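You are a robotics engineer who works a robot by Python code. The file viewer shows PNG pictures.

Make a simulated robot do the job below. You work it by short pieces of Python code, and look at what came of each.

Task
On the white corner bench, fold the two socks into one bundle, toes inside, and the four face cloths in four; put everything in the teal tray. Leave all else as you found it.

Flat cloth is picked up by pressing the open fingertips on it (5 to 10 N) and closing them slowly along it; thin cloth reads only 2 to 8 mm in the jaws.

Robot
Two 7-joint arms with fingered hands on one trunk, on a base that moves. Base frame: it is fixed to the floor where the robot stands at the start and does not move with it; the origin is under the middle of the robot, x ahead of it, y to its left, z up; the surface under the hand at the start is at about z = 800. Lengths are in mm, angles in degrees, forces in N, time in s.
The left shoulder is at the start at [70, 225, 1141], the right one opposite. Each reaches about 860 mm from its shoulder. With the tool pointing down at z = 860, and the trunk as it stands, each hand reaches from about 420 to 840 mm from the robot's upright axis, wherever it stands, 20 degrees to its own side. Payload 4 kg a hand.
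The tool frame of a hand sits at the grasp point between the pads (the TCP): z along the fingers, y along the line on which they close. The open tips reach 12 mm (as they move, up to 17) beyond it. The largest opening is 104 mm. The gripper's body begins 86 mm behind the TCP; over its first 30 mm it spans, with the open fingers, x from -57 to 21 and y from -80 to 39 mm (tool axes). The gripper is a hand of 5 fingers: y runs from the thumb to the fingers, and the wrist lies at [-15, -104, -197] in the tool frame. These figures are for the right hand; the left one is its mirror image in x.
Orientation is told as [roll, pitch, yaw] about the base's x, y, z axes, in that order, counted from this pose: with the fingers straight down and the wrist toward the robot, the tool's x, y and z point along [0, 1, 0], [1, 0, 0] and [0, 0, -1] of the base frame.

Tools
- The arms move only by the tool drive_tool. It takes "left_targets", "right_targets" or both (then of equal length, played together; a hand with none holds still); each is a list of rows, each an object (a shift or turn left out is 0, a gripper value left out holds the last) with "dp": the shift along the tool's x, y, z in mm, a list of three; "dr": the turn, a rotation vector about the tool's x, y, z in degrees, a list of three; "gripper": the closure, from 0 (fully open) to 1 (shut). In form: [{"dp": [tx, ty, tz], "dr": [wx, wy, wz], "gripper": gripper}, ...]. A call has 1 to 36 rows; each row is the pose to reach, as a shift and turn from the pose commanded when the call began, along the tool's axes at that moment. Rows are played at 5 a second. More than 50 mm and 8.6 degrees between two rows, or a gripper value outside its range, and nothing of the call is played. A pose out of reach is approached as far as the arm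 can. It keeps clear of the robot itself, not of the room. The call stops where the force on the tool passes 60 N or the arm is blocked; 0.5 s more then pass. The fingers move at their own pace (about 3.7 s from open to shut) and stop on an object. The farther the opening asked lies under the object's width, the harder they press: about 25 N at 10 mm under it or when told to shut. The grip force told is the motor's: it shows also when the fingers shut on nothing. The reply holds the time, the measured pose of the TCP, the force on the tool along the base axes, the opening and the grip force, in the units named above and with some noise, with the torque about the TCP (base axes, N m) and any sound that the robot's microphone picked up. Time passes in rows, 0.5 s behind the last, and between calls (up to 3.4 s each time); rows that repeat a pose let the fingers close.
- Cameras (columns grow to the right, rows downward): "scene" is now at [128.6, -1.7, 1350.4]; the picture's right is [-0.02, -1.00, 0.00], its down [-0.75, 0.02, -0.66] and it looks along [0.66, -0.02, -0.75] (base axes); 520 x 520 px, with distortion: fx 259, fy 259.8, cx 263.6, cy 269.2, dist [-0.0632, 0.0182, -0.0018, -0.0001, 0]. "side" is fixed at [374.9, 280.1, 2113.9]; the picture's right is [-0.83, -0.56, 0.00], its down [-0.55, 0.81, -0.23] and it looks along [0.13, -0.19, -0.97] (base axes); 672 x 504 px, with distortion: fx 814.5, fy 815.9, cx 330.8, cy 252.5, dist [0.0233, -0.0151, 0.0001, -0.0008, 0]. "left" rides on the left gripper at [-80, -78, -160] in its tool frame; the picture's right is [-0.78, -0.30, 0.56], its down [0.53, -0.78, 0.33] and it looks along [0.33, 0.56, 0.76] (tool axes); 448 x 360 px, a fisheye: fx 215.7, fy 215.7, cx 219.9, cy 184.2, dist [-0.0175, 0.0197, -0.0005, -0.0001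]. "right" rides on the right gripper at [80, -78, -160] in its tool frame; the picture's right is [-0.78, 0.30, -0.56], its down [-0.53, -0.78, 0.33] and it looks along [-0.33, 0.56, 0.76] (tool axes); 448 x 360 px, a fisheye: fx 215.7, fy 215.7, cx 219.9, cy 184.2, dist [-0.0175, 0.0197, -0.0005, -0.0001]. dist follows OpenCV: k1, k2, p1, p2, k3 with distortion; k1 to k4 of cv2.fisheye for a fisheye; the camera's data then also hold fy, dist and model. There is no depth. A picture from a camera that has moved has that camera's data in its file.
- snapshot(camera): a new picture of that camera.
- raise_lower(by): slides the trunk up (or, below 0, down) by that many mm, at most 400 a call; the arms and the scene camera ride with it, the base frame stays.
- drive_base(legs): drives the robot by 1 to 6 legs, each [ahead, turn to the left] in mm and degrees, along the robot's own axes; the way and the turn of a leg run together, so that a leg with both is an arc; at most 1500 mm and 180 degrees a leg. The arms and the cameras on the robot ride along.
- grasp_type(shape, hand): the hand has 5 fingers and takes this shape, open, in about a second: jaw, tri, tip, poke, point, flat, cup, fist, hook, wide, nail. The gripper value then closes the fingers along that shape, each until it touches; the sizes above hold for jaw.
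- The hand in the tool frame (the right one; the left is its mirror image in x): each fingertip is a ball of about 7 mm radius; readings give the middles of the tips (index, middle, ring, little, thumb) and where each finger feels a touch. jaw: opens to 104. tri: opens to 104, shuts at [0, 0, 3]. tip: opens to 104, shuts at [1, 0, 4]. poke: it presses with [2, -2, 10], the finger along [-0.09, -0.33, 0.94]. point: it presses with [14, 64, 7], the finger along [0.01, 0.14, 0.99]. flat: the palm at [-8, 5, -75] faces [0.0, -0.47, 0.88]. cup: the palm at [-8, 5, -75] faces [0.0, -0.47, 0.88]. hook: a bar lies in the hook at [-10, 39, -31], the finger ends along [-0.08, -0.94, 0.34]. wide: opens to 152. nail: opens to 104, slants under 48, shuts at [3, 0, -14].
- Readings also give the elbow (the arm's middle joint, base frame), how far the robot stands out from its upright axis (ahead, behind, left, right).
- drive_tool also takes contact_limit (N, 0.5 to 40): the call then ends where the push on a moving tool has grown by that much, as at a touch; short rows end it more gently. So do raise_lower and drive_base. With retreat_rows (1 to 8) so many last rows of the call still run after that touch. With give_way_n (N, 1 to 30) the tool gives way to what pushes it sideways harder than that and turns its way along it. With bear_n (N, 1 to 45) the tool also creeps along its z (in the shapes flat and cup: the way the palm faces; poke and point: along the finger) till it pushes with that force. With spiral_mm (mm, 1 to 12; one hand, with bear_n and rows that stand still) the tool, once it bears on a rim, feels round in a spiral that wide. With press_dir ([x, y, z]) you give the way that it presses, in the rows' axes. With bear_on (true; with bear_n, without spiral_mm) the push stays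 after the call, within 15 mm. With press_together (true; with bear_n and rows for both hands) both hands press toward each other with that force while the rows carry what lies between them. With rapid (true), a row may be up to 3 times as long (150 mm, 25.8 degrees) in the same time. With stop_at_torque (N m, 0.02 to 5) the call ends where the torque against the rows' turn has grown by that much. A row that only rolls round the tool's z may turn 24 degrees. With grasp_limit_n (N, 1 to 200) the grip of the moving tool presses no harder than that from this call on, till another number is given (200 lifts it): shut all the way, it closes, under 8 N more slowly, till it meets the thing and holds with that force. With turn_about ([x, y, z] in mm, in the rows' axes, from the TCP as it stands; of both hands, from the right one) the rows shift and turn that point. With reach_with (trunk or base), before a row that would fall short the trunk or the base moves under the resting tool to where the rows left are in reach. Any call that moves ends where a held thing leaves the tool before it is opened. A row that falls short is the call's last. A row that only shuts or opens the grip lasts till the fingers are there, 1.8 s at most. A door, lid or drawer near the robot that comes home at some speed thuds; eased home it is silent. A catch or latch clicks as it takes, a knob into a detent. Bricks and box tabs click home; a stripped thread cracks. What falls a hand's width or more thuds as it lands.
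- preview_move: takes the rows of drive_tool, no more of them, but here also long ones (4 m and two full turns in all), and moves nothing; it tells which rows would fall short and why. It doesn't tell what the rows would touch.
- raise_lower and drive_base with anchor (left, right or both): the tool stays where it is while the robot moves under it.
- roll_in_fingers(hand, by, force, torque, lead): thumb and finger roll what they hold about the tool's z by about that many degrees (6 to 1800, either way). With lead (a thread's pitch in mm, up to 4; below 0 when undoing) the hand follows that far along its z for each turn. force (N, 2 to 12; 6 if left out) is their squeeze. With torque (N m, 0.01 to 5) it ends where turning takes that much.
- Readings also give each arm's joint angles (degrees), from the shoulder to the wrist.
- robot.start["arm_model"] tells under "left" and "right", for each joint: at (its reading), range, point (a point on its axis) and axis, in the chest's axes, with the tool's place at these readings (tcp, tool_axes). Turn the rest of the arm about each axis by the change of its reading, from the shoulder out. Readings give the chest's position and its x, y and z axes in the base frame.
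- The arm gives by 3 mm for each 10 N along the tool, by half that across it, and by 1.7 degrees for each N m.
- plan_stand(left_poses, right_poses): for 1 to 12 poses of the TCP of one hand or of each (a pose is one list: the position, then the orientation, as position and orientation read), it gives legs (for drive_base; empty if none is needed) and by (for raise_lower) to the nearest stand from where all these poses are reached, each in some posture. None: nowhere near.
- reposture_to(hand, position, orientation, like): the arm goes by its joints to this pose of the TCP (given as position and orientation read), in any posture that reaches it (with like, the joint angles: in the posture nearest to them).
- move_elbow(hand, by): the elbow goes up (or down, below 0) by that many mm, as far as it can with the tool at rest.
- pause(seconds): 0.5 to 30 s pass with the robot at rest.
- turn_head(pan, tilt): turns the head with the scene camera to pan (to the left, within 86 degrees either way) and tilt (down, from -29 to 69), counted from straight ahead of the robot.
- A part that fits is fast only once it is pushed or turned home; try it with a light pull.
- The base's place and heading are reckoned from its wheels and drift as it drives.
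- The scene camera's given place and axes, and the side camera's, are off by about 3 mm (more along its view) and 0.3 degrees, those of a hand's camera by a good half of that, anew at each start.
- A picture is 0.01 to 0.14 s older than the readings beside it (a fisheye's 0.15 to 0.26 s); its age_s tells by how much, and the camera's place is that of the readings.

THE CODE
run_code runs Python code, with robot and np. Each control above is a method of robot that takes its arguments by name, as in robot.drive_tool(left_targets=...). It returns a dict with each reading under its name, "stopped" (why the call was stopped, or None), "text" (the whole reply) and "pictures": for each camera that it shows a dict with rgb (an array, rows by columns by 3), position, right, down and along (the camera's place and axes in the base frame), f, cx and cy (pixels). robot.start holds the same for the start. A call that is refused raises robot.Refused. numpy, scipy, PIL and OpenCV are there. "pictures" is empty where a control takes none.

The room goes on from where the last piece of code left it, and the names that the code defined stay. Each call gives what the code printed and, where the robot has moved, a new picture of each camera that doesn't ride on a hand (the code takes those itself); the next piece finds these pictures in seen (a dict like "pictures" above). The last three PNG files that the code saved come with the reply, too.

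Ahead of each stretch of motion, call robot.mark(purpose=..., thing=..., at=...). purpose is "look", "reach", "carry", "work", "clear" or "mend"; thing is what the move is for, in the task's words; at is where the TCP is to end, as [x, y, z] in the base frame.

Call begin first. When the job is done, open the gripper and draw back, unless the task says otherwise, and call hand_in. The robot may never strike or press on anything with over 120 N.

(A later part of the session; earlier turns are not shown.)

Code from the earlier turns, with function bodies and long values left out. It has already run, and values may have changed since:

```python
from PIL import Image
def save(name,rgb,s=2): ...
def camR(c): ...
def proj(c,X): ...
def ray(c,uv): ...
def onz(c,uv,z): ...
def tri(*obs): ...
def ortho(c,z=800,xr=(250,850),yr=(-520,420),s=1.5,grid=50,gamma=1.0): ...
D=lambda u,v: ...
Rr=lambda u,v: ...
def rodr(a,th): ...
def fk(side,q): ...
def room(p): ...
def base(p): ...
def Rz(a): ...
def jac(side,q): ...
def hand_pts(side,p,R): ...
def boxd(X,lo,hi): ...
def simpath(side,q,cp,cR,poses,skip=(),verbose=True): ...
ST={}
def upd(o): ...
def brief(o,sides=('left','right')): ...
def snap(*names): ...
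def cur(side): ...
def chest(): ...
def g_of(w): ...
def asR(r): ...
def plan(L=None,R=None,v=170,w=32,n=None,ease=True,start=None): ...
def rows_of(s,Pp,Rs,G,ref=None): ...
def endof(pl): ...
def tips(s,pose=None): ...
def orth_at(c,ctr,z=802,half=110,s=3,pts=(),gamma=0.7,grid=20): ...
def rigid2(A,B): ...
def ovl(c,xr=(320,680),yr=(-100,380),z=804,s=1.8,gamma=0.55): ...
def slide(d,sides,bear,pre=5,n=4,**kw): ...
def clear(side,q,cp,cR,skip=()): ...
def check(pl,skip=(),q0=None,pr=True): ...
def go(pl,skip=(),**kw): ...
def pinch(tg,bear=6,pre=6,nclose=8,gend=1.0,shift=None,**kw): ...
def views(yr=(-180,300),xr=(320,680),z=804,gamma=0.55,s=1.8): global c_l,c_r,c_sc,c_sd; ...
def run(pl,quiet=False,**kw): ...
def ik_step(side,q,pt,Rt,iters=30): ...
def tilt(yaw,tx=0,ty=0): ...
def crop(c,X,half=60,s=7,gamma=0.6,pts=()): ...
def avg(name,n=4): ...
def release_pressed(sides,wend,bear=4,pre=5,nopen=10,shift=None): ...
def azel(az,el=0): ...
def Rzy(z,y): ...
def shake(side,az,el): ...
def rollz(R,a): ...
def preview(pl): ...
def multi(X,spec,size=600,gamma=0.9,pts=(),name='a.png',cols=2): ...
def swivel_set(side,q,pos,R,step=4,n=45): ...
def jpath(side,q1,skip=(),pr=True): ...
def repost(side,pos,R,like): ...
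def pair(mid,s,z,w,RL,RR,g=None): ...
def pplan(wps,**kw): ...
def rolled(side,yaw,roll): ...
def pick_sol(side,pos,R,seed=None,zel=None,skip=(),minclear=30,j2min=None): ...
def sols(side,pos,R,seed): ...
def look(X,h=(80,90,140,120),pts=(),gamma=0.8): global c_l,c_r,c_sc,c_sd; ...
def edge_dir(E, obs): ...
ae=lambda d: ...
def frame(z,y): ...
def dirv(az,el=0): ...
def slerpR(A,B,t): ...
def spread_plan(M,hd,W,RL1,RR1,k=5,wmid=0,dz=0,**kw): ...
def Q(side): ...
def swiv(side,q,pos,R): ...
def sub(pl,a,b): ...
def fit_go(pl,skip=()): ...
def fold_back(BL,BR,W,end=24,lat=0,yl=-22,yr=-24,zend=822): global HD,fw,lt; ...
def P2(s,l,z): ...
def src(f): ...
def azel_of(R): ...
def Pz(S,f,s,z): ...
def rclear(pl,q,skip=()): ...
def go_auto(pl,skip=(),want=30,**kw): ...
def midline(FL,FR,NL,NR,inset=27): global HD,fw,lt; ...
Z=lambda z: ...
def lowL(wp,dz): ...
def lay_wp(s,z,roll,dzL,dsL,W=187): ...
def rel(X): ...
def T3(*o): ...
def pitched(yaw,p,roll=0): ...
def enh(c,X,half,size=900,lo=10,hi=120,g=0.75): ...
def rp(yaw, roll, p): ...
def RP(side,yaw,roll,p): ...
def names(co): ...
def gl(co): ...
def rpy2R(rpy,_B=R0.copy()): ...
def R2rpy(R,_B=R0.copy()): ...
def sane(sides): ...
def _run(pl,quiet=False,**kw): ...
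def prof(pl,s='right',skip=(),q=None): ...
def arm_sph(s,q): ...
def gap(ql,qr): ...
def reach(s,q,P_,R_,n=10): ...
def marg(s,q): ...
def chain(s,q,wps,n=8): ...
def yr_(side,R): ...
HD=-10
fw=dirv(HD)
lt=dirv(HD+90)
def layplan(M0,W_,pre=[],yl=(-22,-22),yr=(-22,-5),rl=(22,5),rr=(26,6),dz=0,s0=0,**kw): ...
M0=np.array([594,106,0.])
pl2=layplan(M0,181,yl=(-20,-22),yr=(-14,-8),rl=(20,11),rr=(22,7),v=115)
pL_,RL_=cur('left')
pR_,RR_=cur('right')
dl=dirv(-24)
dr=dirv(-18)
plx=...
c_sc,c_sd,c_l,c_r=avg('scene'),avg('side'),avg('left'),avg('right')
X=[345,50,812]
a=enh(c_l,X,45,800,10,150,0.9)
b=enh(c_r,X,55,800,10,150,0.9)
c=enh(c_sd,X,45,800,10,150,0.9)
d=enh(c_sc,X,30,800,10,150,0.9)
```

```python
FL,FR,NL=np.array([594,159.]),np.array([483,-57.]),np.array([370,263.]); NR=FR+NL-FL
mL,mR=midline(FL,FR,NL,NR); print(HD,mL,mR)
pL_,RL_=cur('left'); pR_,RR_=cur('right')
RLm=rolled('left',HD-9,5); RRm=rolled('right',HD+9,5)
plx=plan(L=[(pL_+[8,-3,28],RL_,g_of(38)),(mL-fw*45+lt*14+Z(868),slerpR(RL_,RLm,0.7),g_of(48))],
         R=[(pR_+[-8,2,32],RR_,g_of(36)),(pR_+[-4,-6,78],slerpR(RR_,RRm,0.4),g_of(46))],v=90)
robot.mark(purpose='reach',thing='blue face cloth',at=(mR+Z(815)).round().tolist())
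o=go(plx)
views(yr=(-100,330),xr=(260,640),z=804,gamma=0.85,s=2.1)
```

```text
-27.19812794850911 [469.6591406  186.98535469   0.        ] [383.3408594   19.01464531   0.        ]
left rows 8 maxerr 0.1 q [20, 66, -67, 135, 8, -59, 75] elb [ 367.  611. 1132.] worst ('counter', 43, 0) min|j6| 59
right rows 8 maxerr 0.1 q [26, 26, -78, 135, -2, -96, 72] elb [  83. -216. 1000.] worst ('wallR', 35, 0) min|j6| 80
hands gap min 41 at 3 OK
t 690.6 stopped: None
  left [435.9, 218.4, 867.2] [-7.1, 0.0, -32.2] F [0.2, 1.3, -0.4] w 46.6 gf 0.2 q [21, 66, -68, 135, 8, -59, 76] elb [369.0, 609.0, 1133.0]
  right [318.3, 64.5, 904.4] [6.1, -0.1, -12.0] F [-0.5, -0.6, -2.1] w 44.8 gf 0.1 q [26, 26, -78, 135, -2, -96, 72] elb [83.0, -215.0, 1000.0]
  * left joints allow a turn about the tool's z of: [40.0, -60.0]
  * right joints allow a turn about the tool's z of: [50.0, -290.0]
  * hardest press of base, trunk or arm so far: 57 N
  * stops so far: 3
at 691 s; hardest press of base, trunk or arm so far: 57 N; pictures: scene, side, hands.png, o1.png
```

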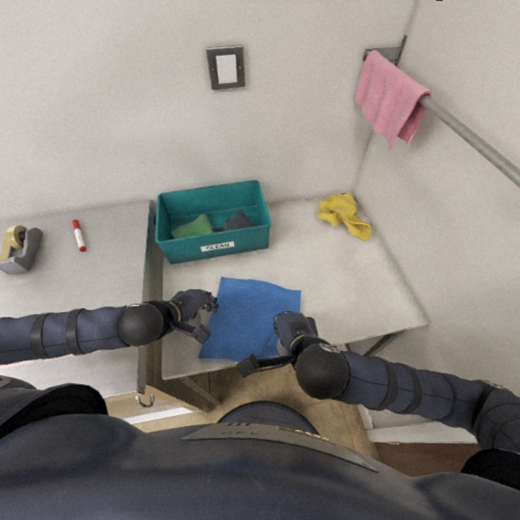

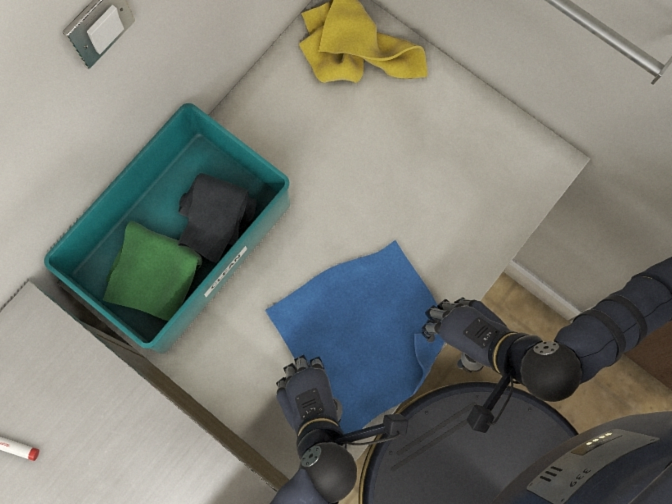

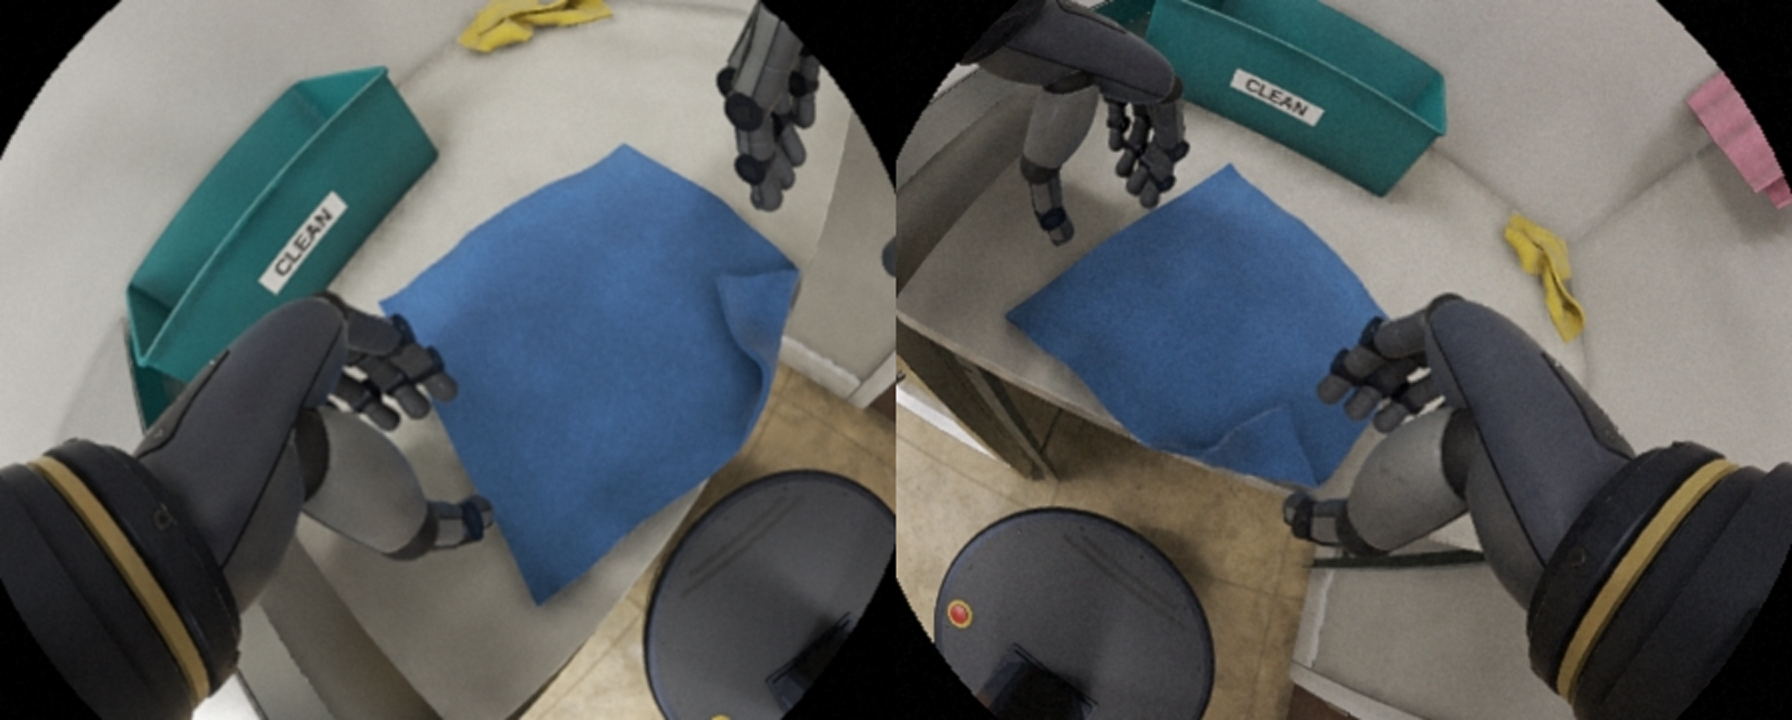

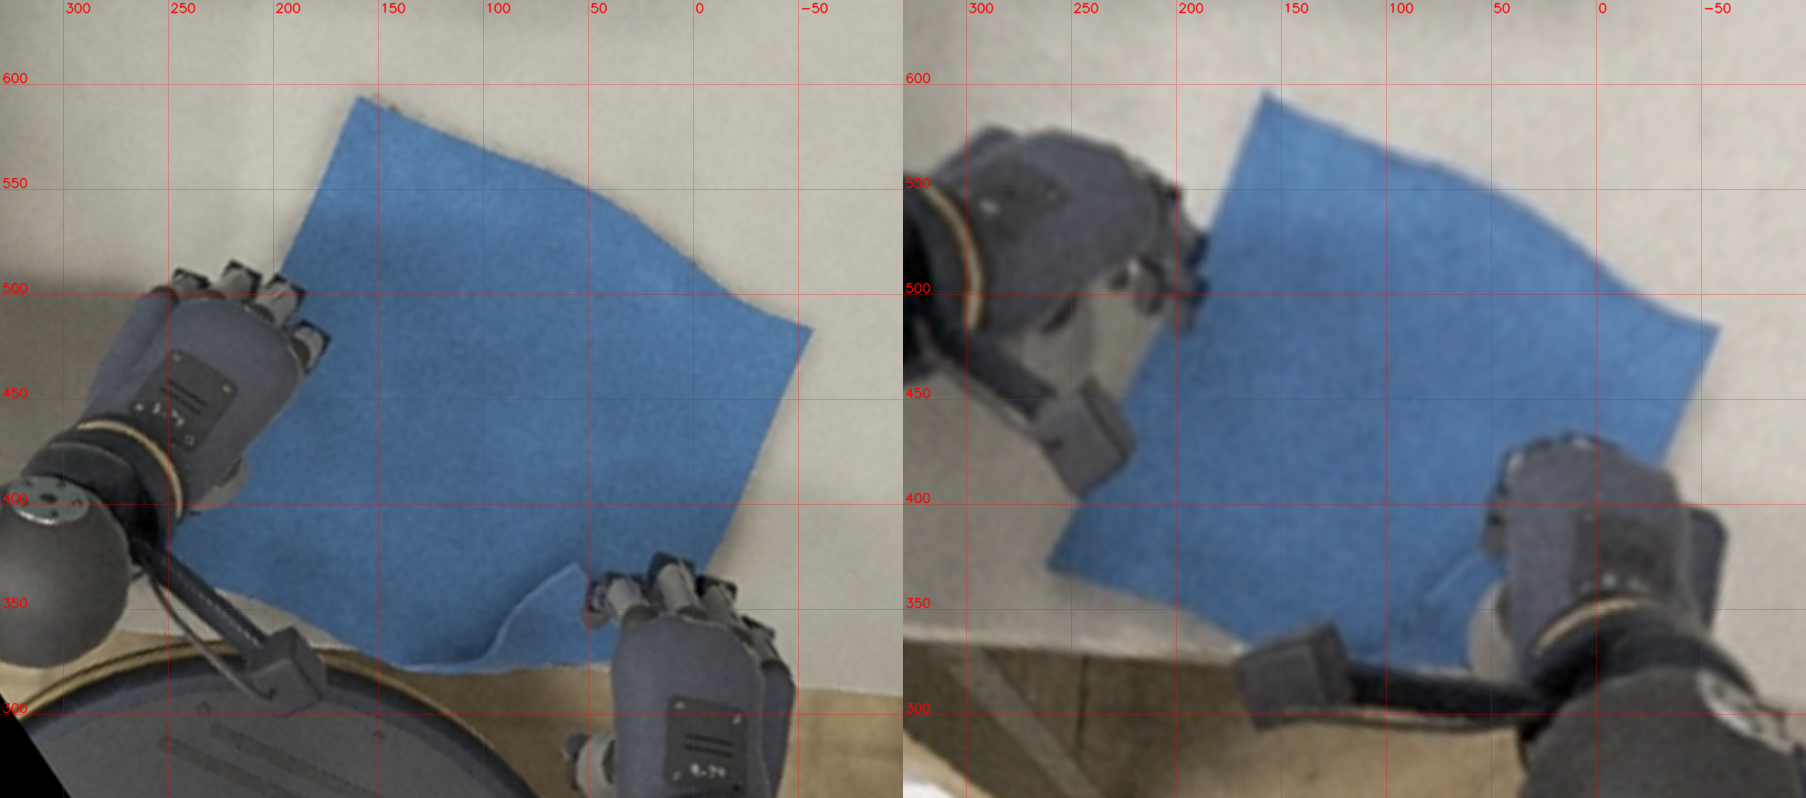

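```python
mR2=mR-lt*4
plx=plan(L=[(mL-fw*12+lt*3+Z(852),RLm,g_of(48)),(mL+Z(829),RLm,g_of(48))],
         R=[(mR2-fw*12+Z(868),RRm,g_of(48)),(mR2+Z(829),RRm,g_of(48))],v=110)
o=go(plx)
T=np.vstack([tips('left')[[0,1,4]],tips('right')[[0,1,4]]]); T[:,2]=804; print(T.round())
c_l,c_r=avg('left'),avg('right')
a=crop(c_l,mL+Z(806),half=90,s=5,gamma=0.8,pts=T); b=crop(c_r,mR2+Z(806),half=90,s=5,gamma=0.8,pts=T)
Image.fromarray(np.hstack([a,b])).save('a.png')
```

```text
left rows 7 maxerr 0.2 q [25, 57, -70, 123, 11, -55, 67] elb [ 384.  575. 1101.] worst ('counter', 85, 6) min|j6| 55
right rows 7 maxerr 0.2 q [26, 28, -74, 118, -1, -81, 74] elb [  79. -225. 1005.] worst ('wallR', 32, 2) min|j6| 81
hands gap min 29 at 6 OK
t 692.4 stopped: None
  left [469.5, 187.0, 829.4] [-4.5, 0.0, -36.3] F [-0.4, 1.0, 0.3] w 46.6 gf 0.1 q [25, 57, -69, 124, 11, -56, 67] elb [383.0, 574.0, 1099.0]
  right [381.0, 15.0, 828.5] [5.1, 0.3, -18.4] F [-0.9, -0.7, 1.0] w 46.6 gf 0.2 q [26, 28, -74, 118, -1, -81, 75] elb [81.0, -227.0, 1007.0]
  * left joints allow a turn about the tool's z of: [40.0, -70.0]
  * right joints allow a turn about the tool's z of: [60.0, -80.0]
  * hardest press of base, trunk or arm so far: 57 N
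  * stops so far: 3
[[490. 164. 804.]
 [500. 177. 804.]
 [445. 206. 804.]
 [412.  11. 804.]
 [407.  -5. 804.]
 [351.  25. 804.]]
at 692 s; hardest press of base, trunk or arm so far: 57 N; pictures: scene, side, a.png
```

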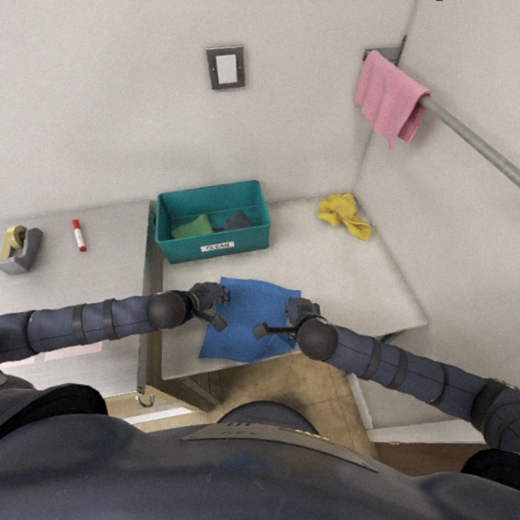

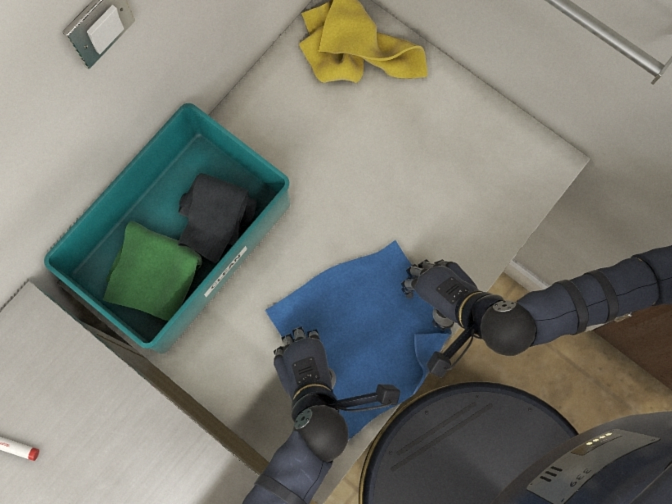

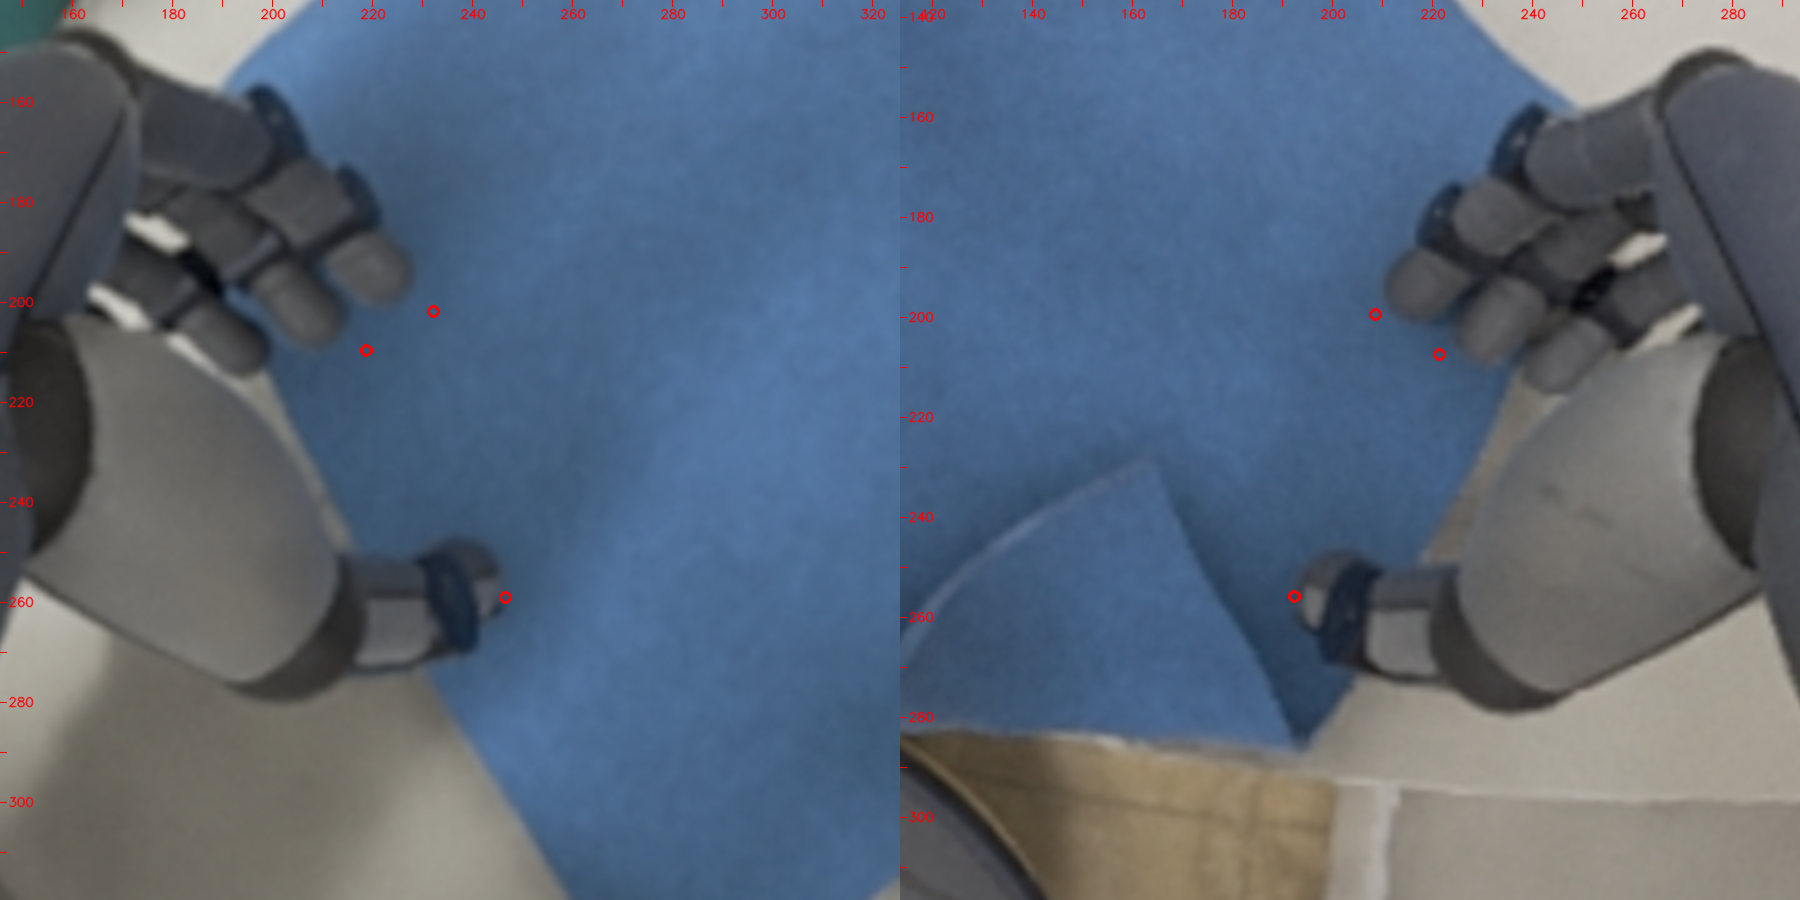

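```python
robot.mark(purpose='work',thing='blue face cloth',at=(mR2+Z(813)).round().tolist())
o=pinch({'left':mL+Z(818),'right':mR2+Z(818)},bear=7,pre=6,nclose=10,grasp_limit_n=15)
c_l,c_r=avg('left'),avg('right')
a=crop(c_l,mL+Z(812),half=90,s=5,gamma=0.8); b=crop(c_r,mR2+Z(812),half=90,s=5,gamma=0.8)
Image.fromarray(np.hstack([a,b])).save('a.png')
print(np.linalg.norm(cur('left')[0]-cur('right')[0]))
```

```text
t 697.3 stopped: None
  left [469.8, 185.7, 813.2] [-4.5, -0.5, -36.3] F [-0.3, 0.6, 5.9] w 11.8 gf 15.6 q [24, 56, -69, 121, 8, -54, 67] elb [379.0, 571.0, 1091.0]
  right [381.5, 16.9, 814.3] [5.3, -0.1, -18.3] F [-0.2, 0.0, 7.8] w 16.6 gf 14.9 q [25, 28, -75, 115, -2, -78, 75] elb [77.1, -223.0, 1003.0]
  * left_mean force: [0.81, 1.38, 6.63]
  * right_mean force: [-0.32, -0.57, 5.92]
  * left joints allow a turn about the tool's z of: [40.0, -80.0]
  * right joints allow a turn about the tool's z of: [70.0, -80.0]
  * hardest press of base, trunk or arm so far: 57 N
  * stops so far: 3
190.5033857966834
at 697 s; hardest press of base, trunk or arm so far: 57 N; pictures: scene, side, a.png
```

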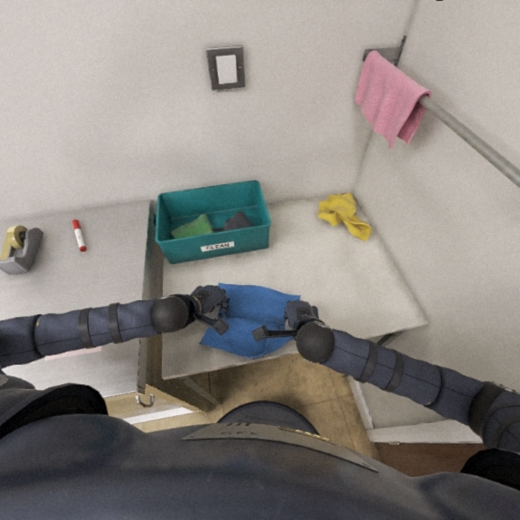

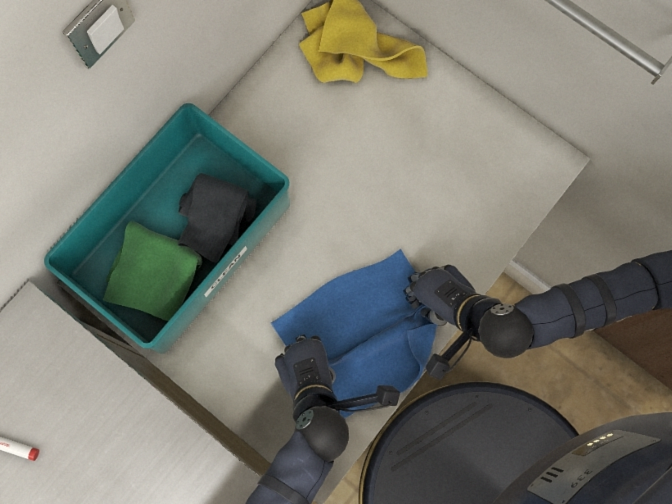

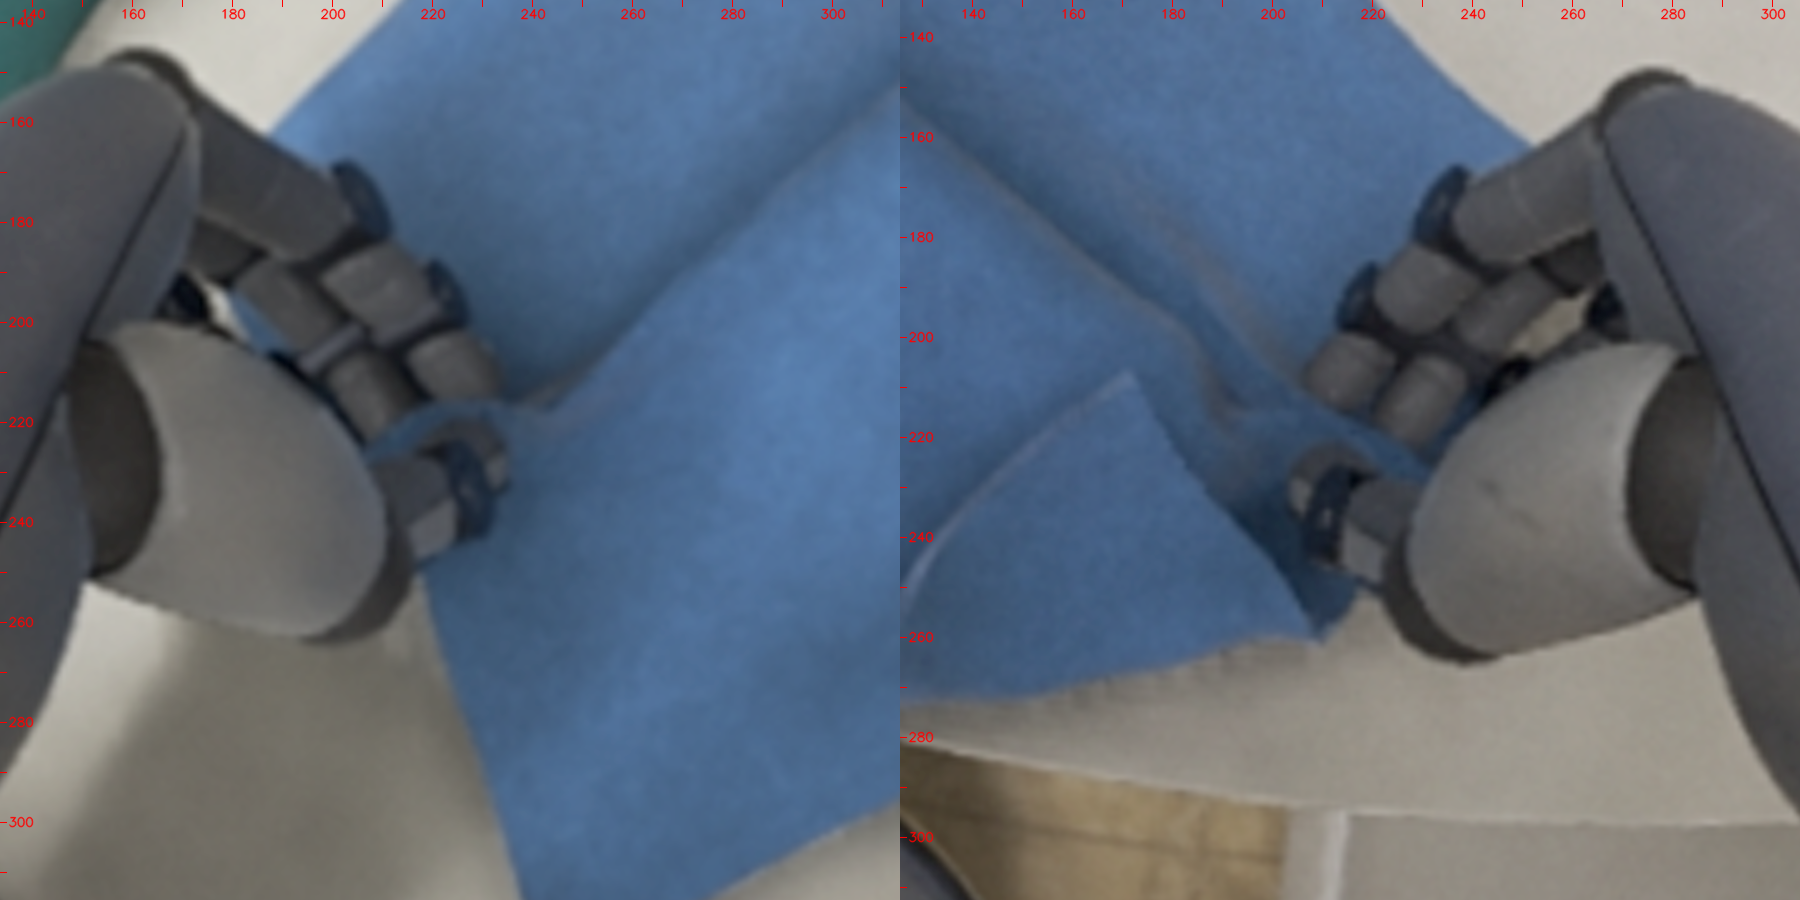

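```python
def lift_half(W_,Mend=(572,85),hd=-10,ztop=950):
    pL_,RL_=cur('left'); pR_,RR_=cur('right'); m0=(pL_+pR_)/2; d0=pL_-pR_; h0=np.degrees(np.arctan2(d0[1],d0[0]))-90
    RL1=rolled('left',hd-5,14); RR1=rolled('right',hd+0,14); Ls=[];Rs=[]
    for f,z,fr in [(0,862,0.1),(0.25,925,0.45),(1,ztop,1)]:
        m=m0+(np.r_[Mend,0]-m0)*f; m[2]=z; l_=dirv(h0+(hd-h0)*fr+90)
        Ls.append((m+l_*W_/2,slerpR(RL_,RL1,fr),1.0)); Rs.append((m-l_*W_/2,slerpR(RR_,RR1,fr),1.0))
    return plan(L=Ls,R=Rs,v=95)
W_=185
plx=lift_half(W_); print(np.linalg.norm(plx['left'][0]-plx['right'][0],axis=1).round())
robot.mark(purpose='work',thing='blue face cloth',at=plx['right'][0][-1].round().tolist())
o=go(plx)
look([572,85,890],h=(80,130,170,170))
```

```text
[189. 187. 186. 185. 184. 184. 185. 185. 185. 185. 185. 185. 185. 185.
 185.]
left rows 15 maxerr 0.2 q [39, 58, -55, 120, 34, -66, 73] elb [ 418.  562. 1132.] worst ('trayF', 56, 14) min|j6| 55
right rows 15 maxerr 0.1 q [48, 19, -60, 97, 31, -71, 53] elb [ 195. -223. 1067.] worst ('wallR', 24, 6) min|j6| 71
hands gap min 25 at 2 OK
t 700.9 stopped: None
  left [589.5, 177.4, 946.0] [-14.1, 0.4, -15.0] F [0.6, 0.4, -0.6] w 8.9 gf 14.6 q [38, 58, -55, 120, 34, -65, 72] elb [418.0, 563.0, 1130.0]
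  right [557.4, -6.5, 946.2] [13.6, 0.1, -10.3] F [-2.0, -1.0, -1.0] w 10.4 gf 15.2 q [47, 18, -59, 97, 30, -72, 53] elb [196.0, -221.0, 1064.0]
  * left joints allow a turn about the tool's z of: [220.0, -110.0]
  * right joints allow a turn about the tool's z of: [140.0, -140.0]
  * hardest press of base, trunk or arm so far: 57 N
  * stops so far: 3
at 702 s; hardest press of base, trunk or arm so far: 57 N; pictures: scene, side, a.png
```

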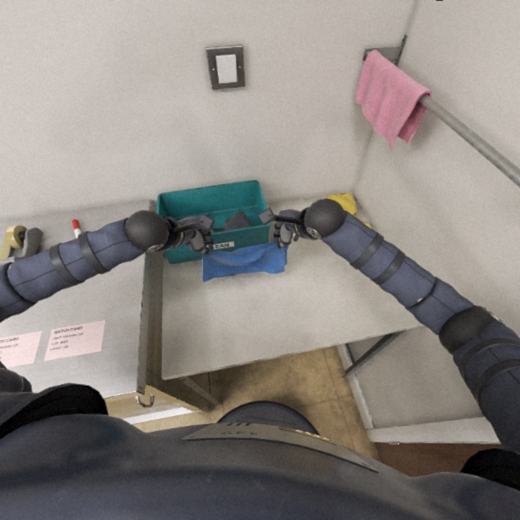

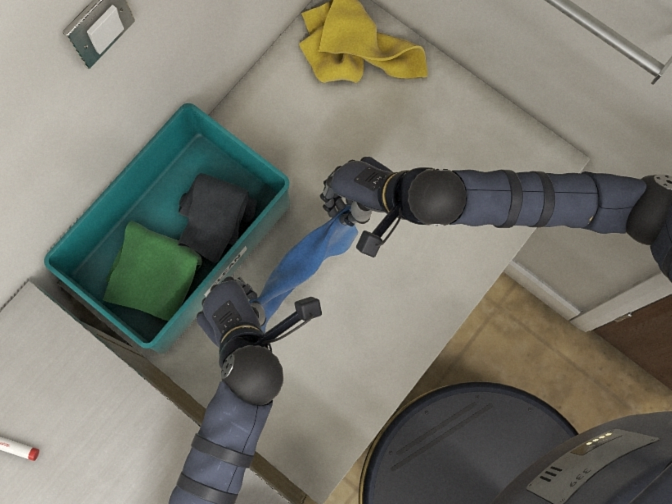

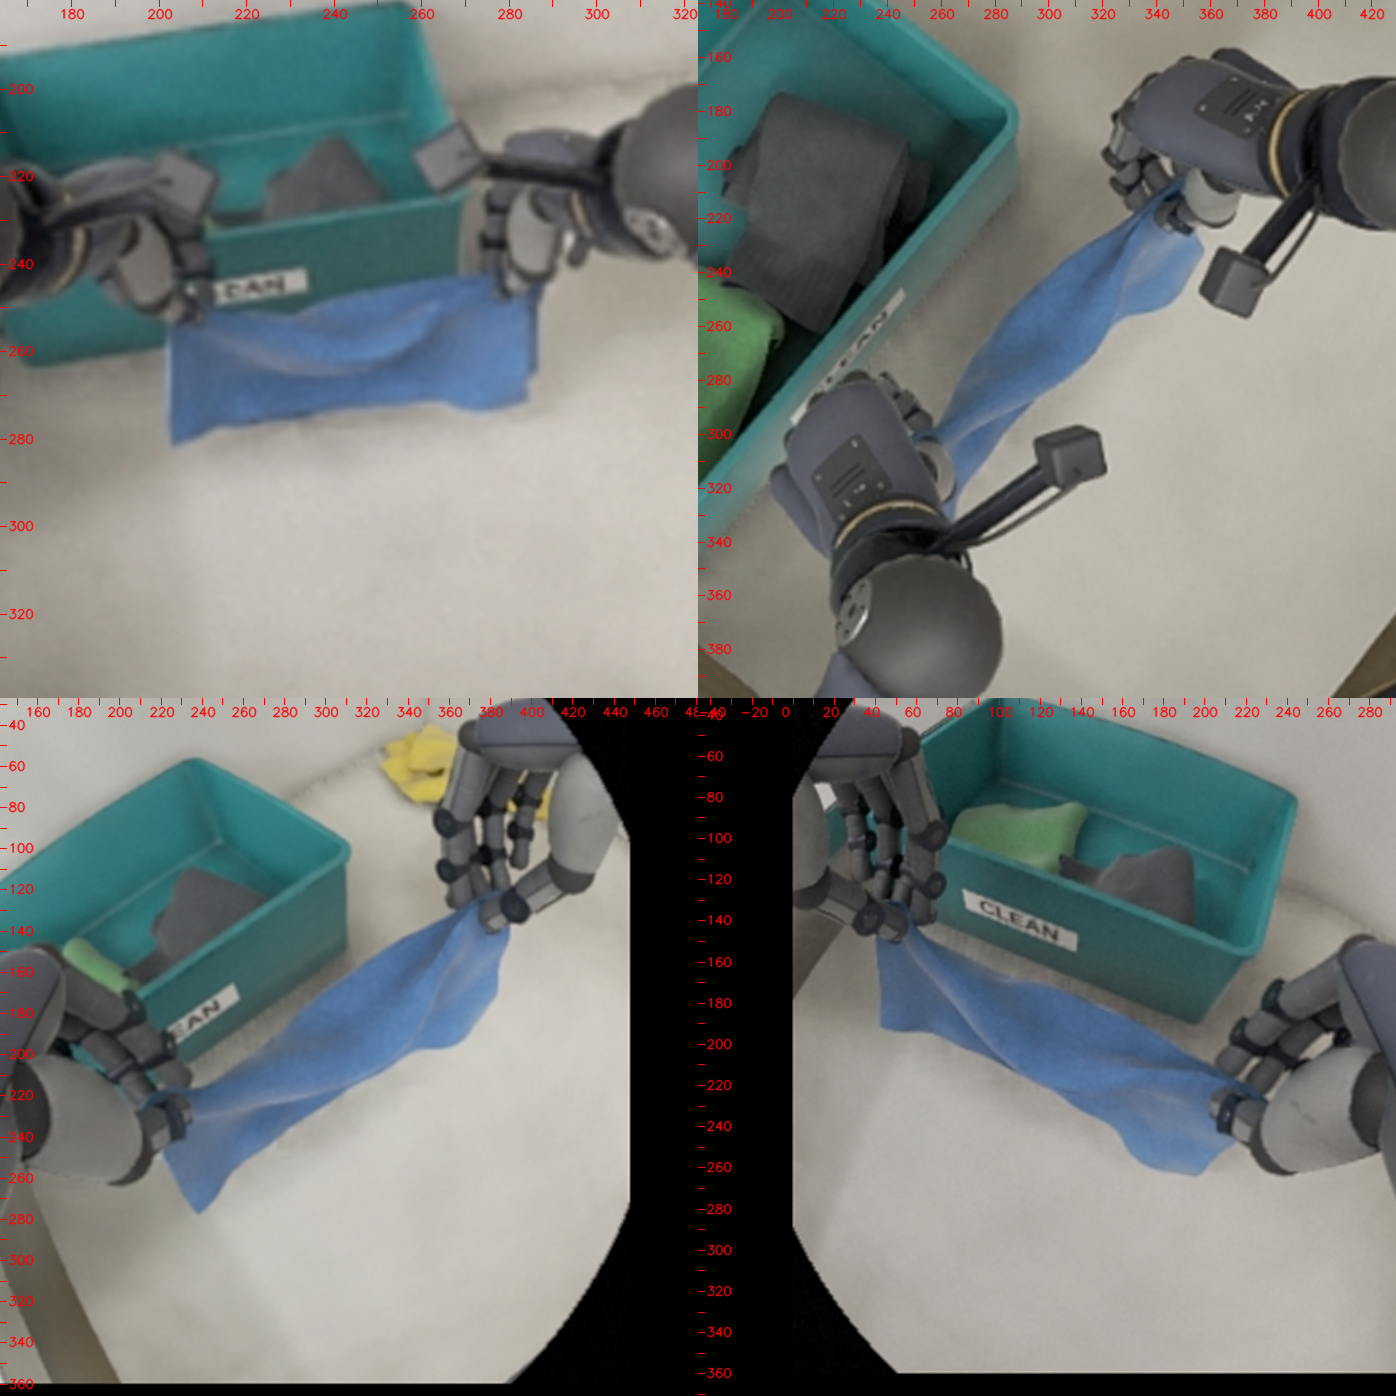

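```python
HD=-10; fw=dirv(HD); lt=dirv(HD+90)
def lay_half(W_,M):
    S=[(8,929,0.05),(-22,913,0.2),(-58,891,0.45),(-92,861,0.7),(-120,836,0.9),(-140,827,1)]
    return pplan([pair(M,s,z,W_,rolled('left',HD-5-4*f,14-8*f),rolled('right',HD+3*f,14-8*f),1.0) for s,z,f in S],v=90)
Mh=(cur('left')[0]+cur('right')[0])/2
plx=lay_half(186,Mh)
robot.mark(purpose='work',thing='blue face cloth',at=plx['right'][0][-1].round().tolist())
o=go(plx)
views(yr=(-80,300),xr=(340,660),z=806,gamma=0.85,s=2.3)
```

```text
left rows 13 maxerr 0.1 q [18, 55, -67, 127, 0, -69, 84] elb [ 363.  574. 1079.] worst ('trayF', 38, 1) min|j6| 63
right rows 13 maxerr 0.2 q [29, 27, -71, 111, 8, -70, 61] elb [  96. -228. 1012.] worst ('wallR', 33, 11) min|j6| 69
hands gap min 19 at 12 OK
t 704.9 stopped: None
  left [450.8, 200.9, 826.7] [-6.1, -0.1, -18.6] F [0.7, 1.0, -0.1] w 8.9 gf 15.1 q [18, 54, -67, 128, 0, -69, 85] elb [362.0, 574.0, 1078.0]
  right [418.6, 18.5, 826.4] [6.3, 0.2, -6.7] F [2.0, -1.6, 0.5] w 10.4 gf 15.0 q [29, 27, -71, 111, 8, -69, 61] elb [96.0, -230.0, 1013.0]
  * left joints allow a turn about the tool's z of: [60.0, -60.0]
  * right joints allow a turn about the tool's z of: [70.0, -230.0]
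  * hardest press of base, trunk or arm so far: 57 N
  * stops so far: 3
at 705 s; hardest press of base, trunk or arm so far: 57 N; pictures: scene, side, hands.png, o1.png
```

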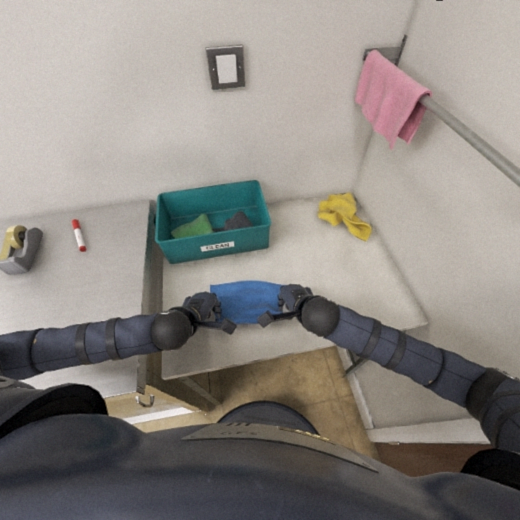

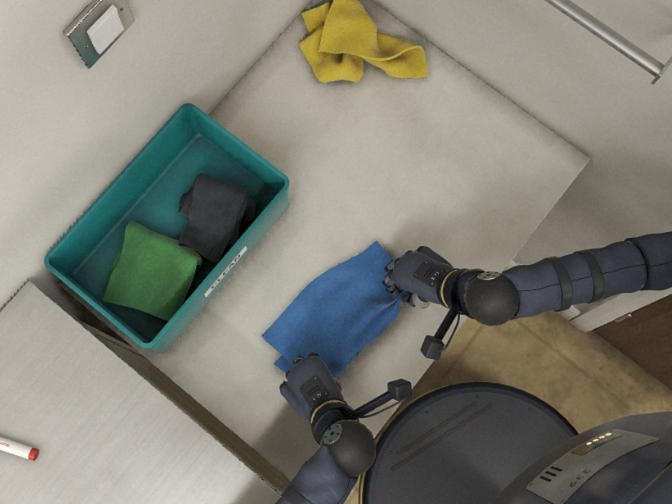

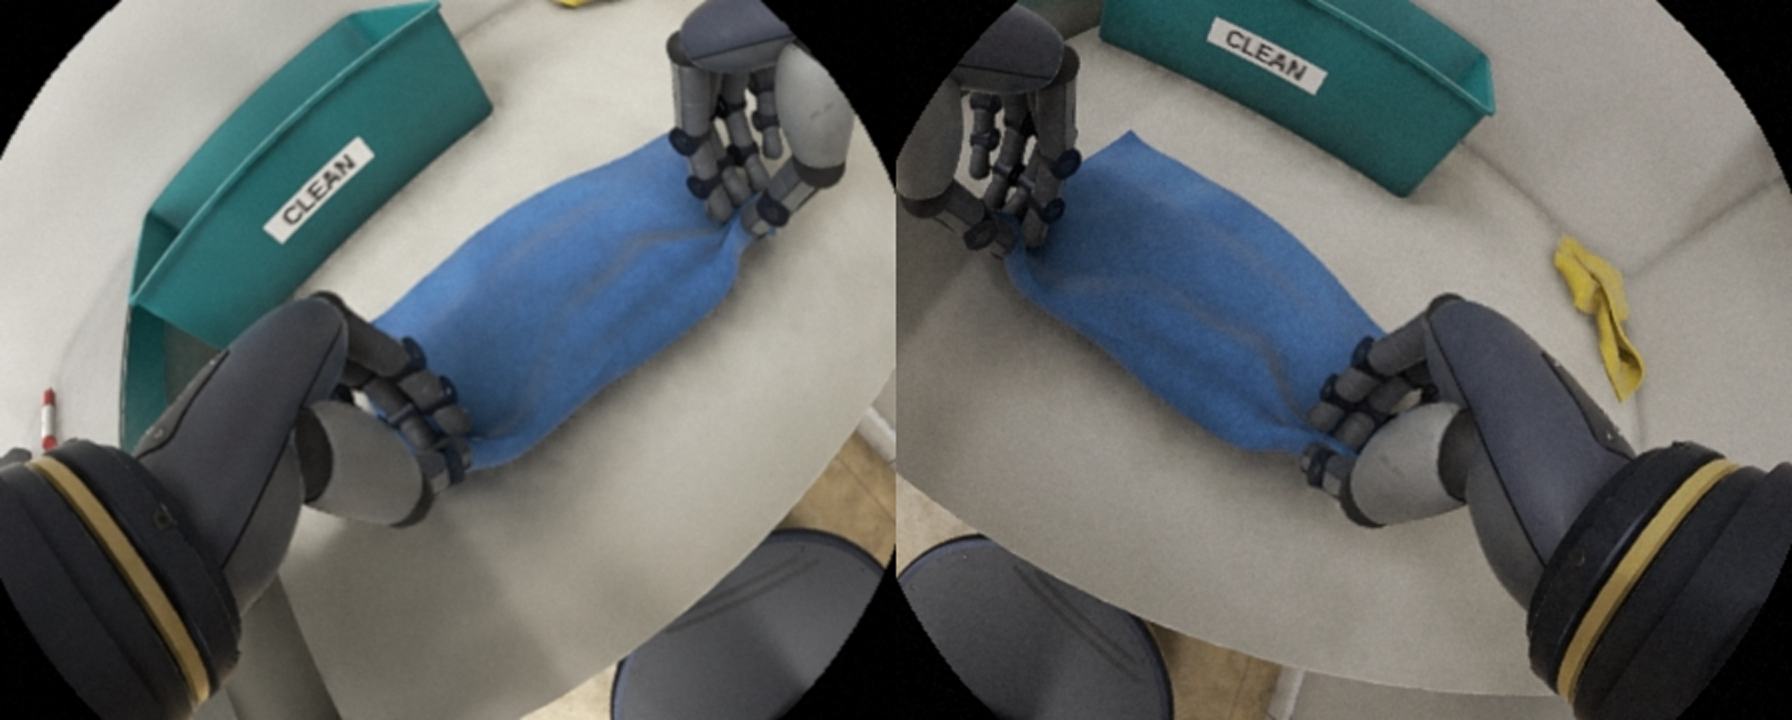

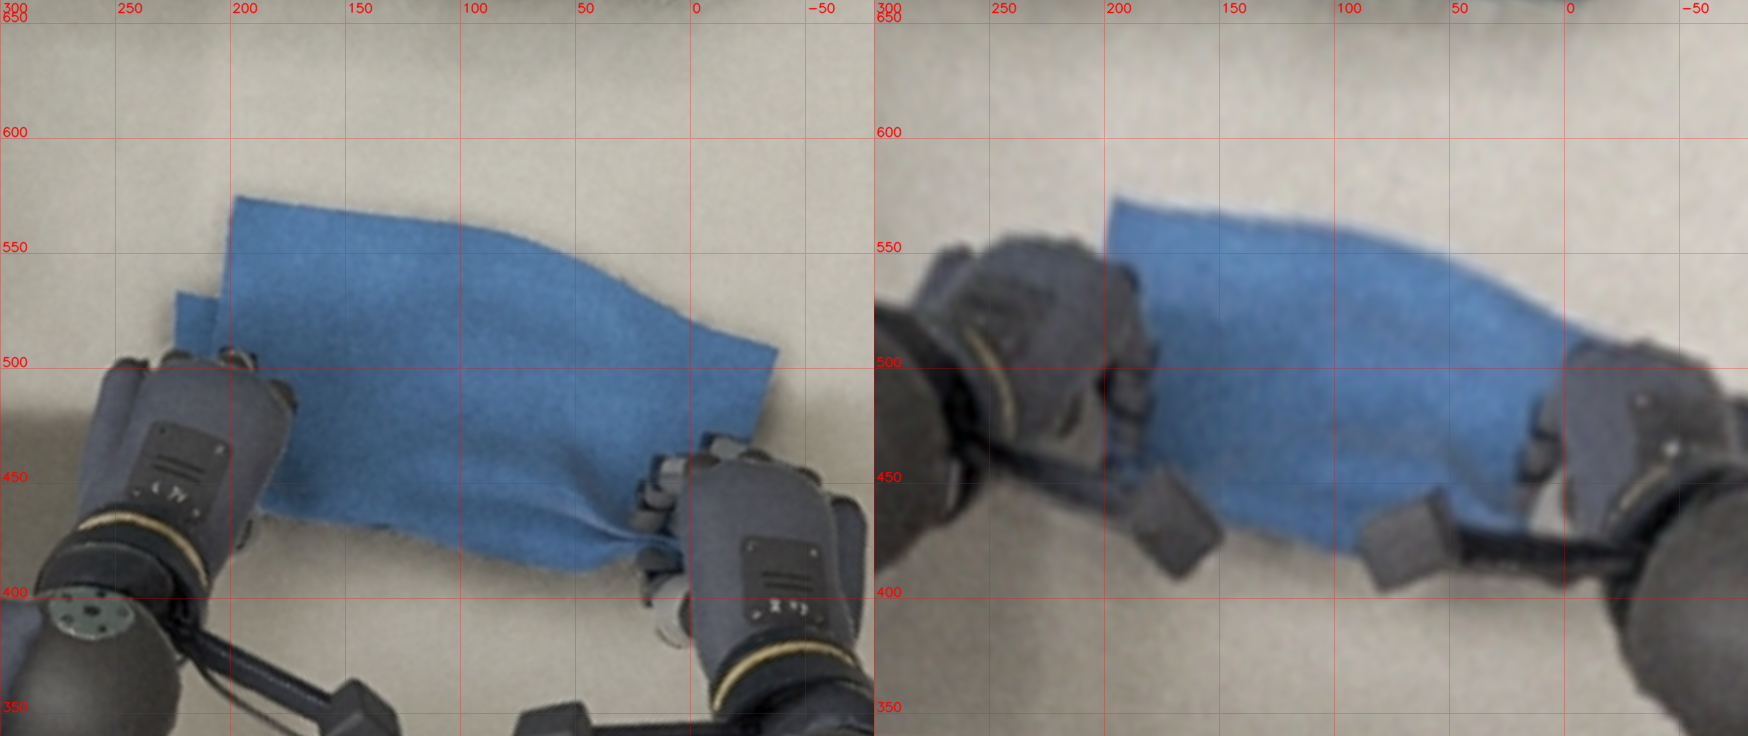

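```python
pL_,RL_=cur('left'); pR_,RR_=cur('right')
plx=plan(L=[(pL_-fw*32+lt*5-Z(6),RP('left',-19,6,10),1.0)],R=[(pR_-fw*24+lt*5-Z(5),RP('right',-7,6,10),1.0)],n=6)
robot.mark(purpose='work',thing='blue face cloth',at=plx['right'][0][-1].round().tolist())
o=go(plx)
views(yr=(-80,300),xr=(340,660),z=806,gamma=0.85,s=2.3)
```

```text
left rows 6 maxerr 0.1 q [8, 55, -70, 130, -24, -69, 93] elb [ 330.  589. 1070.] worst ('counter', 55, 5) min|j6| 69
right rows 6 maxerr 0.1 q [22, 30, -74, 116, -11, -65, 68] elb [  54. -227. 1001.] worst ('wallR', 30, 0) min|j6| 65
hands gap min 20 at 0 OK
t 706.7 stopped: None
  left [420.7, 211.7, 821.3] [-5.6, -9.7, -19.1] F [1.7, -0.2, -0.7] w 7.8 gf 14.9 q [8, 55, -70, 130, -23, -69, 92] elb [330.0, 589.0, 1070.0]
  right [395.9, 26.9, 822.2] [5.5, -10.0, -6.7] F [0.7, -1.0, 0.2] w 10.0 gf 14.9 q [21, 30, -73, 116, -11, -65, 68] elb [53.0, -226.0, 1000.0]
  * left joints allow a turn about the tool's z of: [90.0, -100.0]
  * right joints allow a turn about the tool's z of: [90.0, -90.0]
  * hardest press of base, trunk or arm so far: 57 N
  * stops so far: 3
at 707 s; hardest press of base, trunk or arm so far: 57 N; pictures: scene, side, hands.png, o1.png
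```

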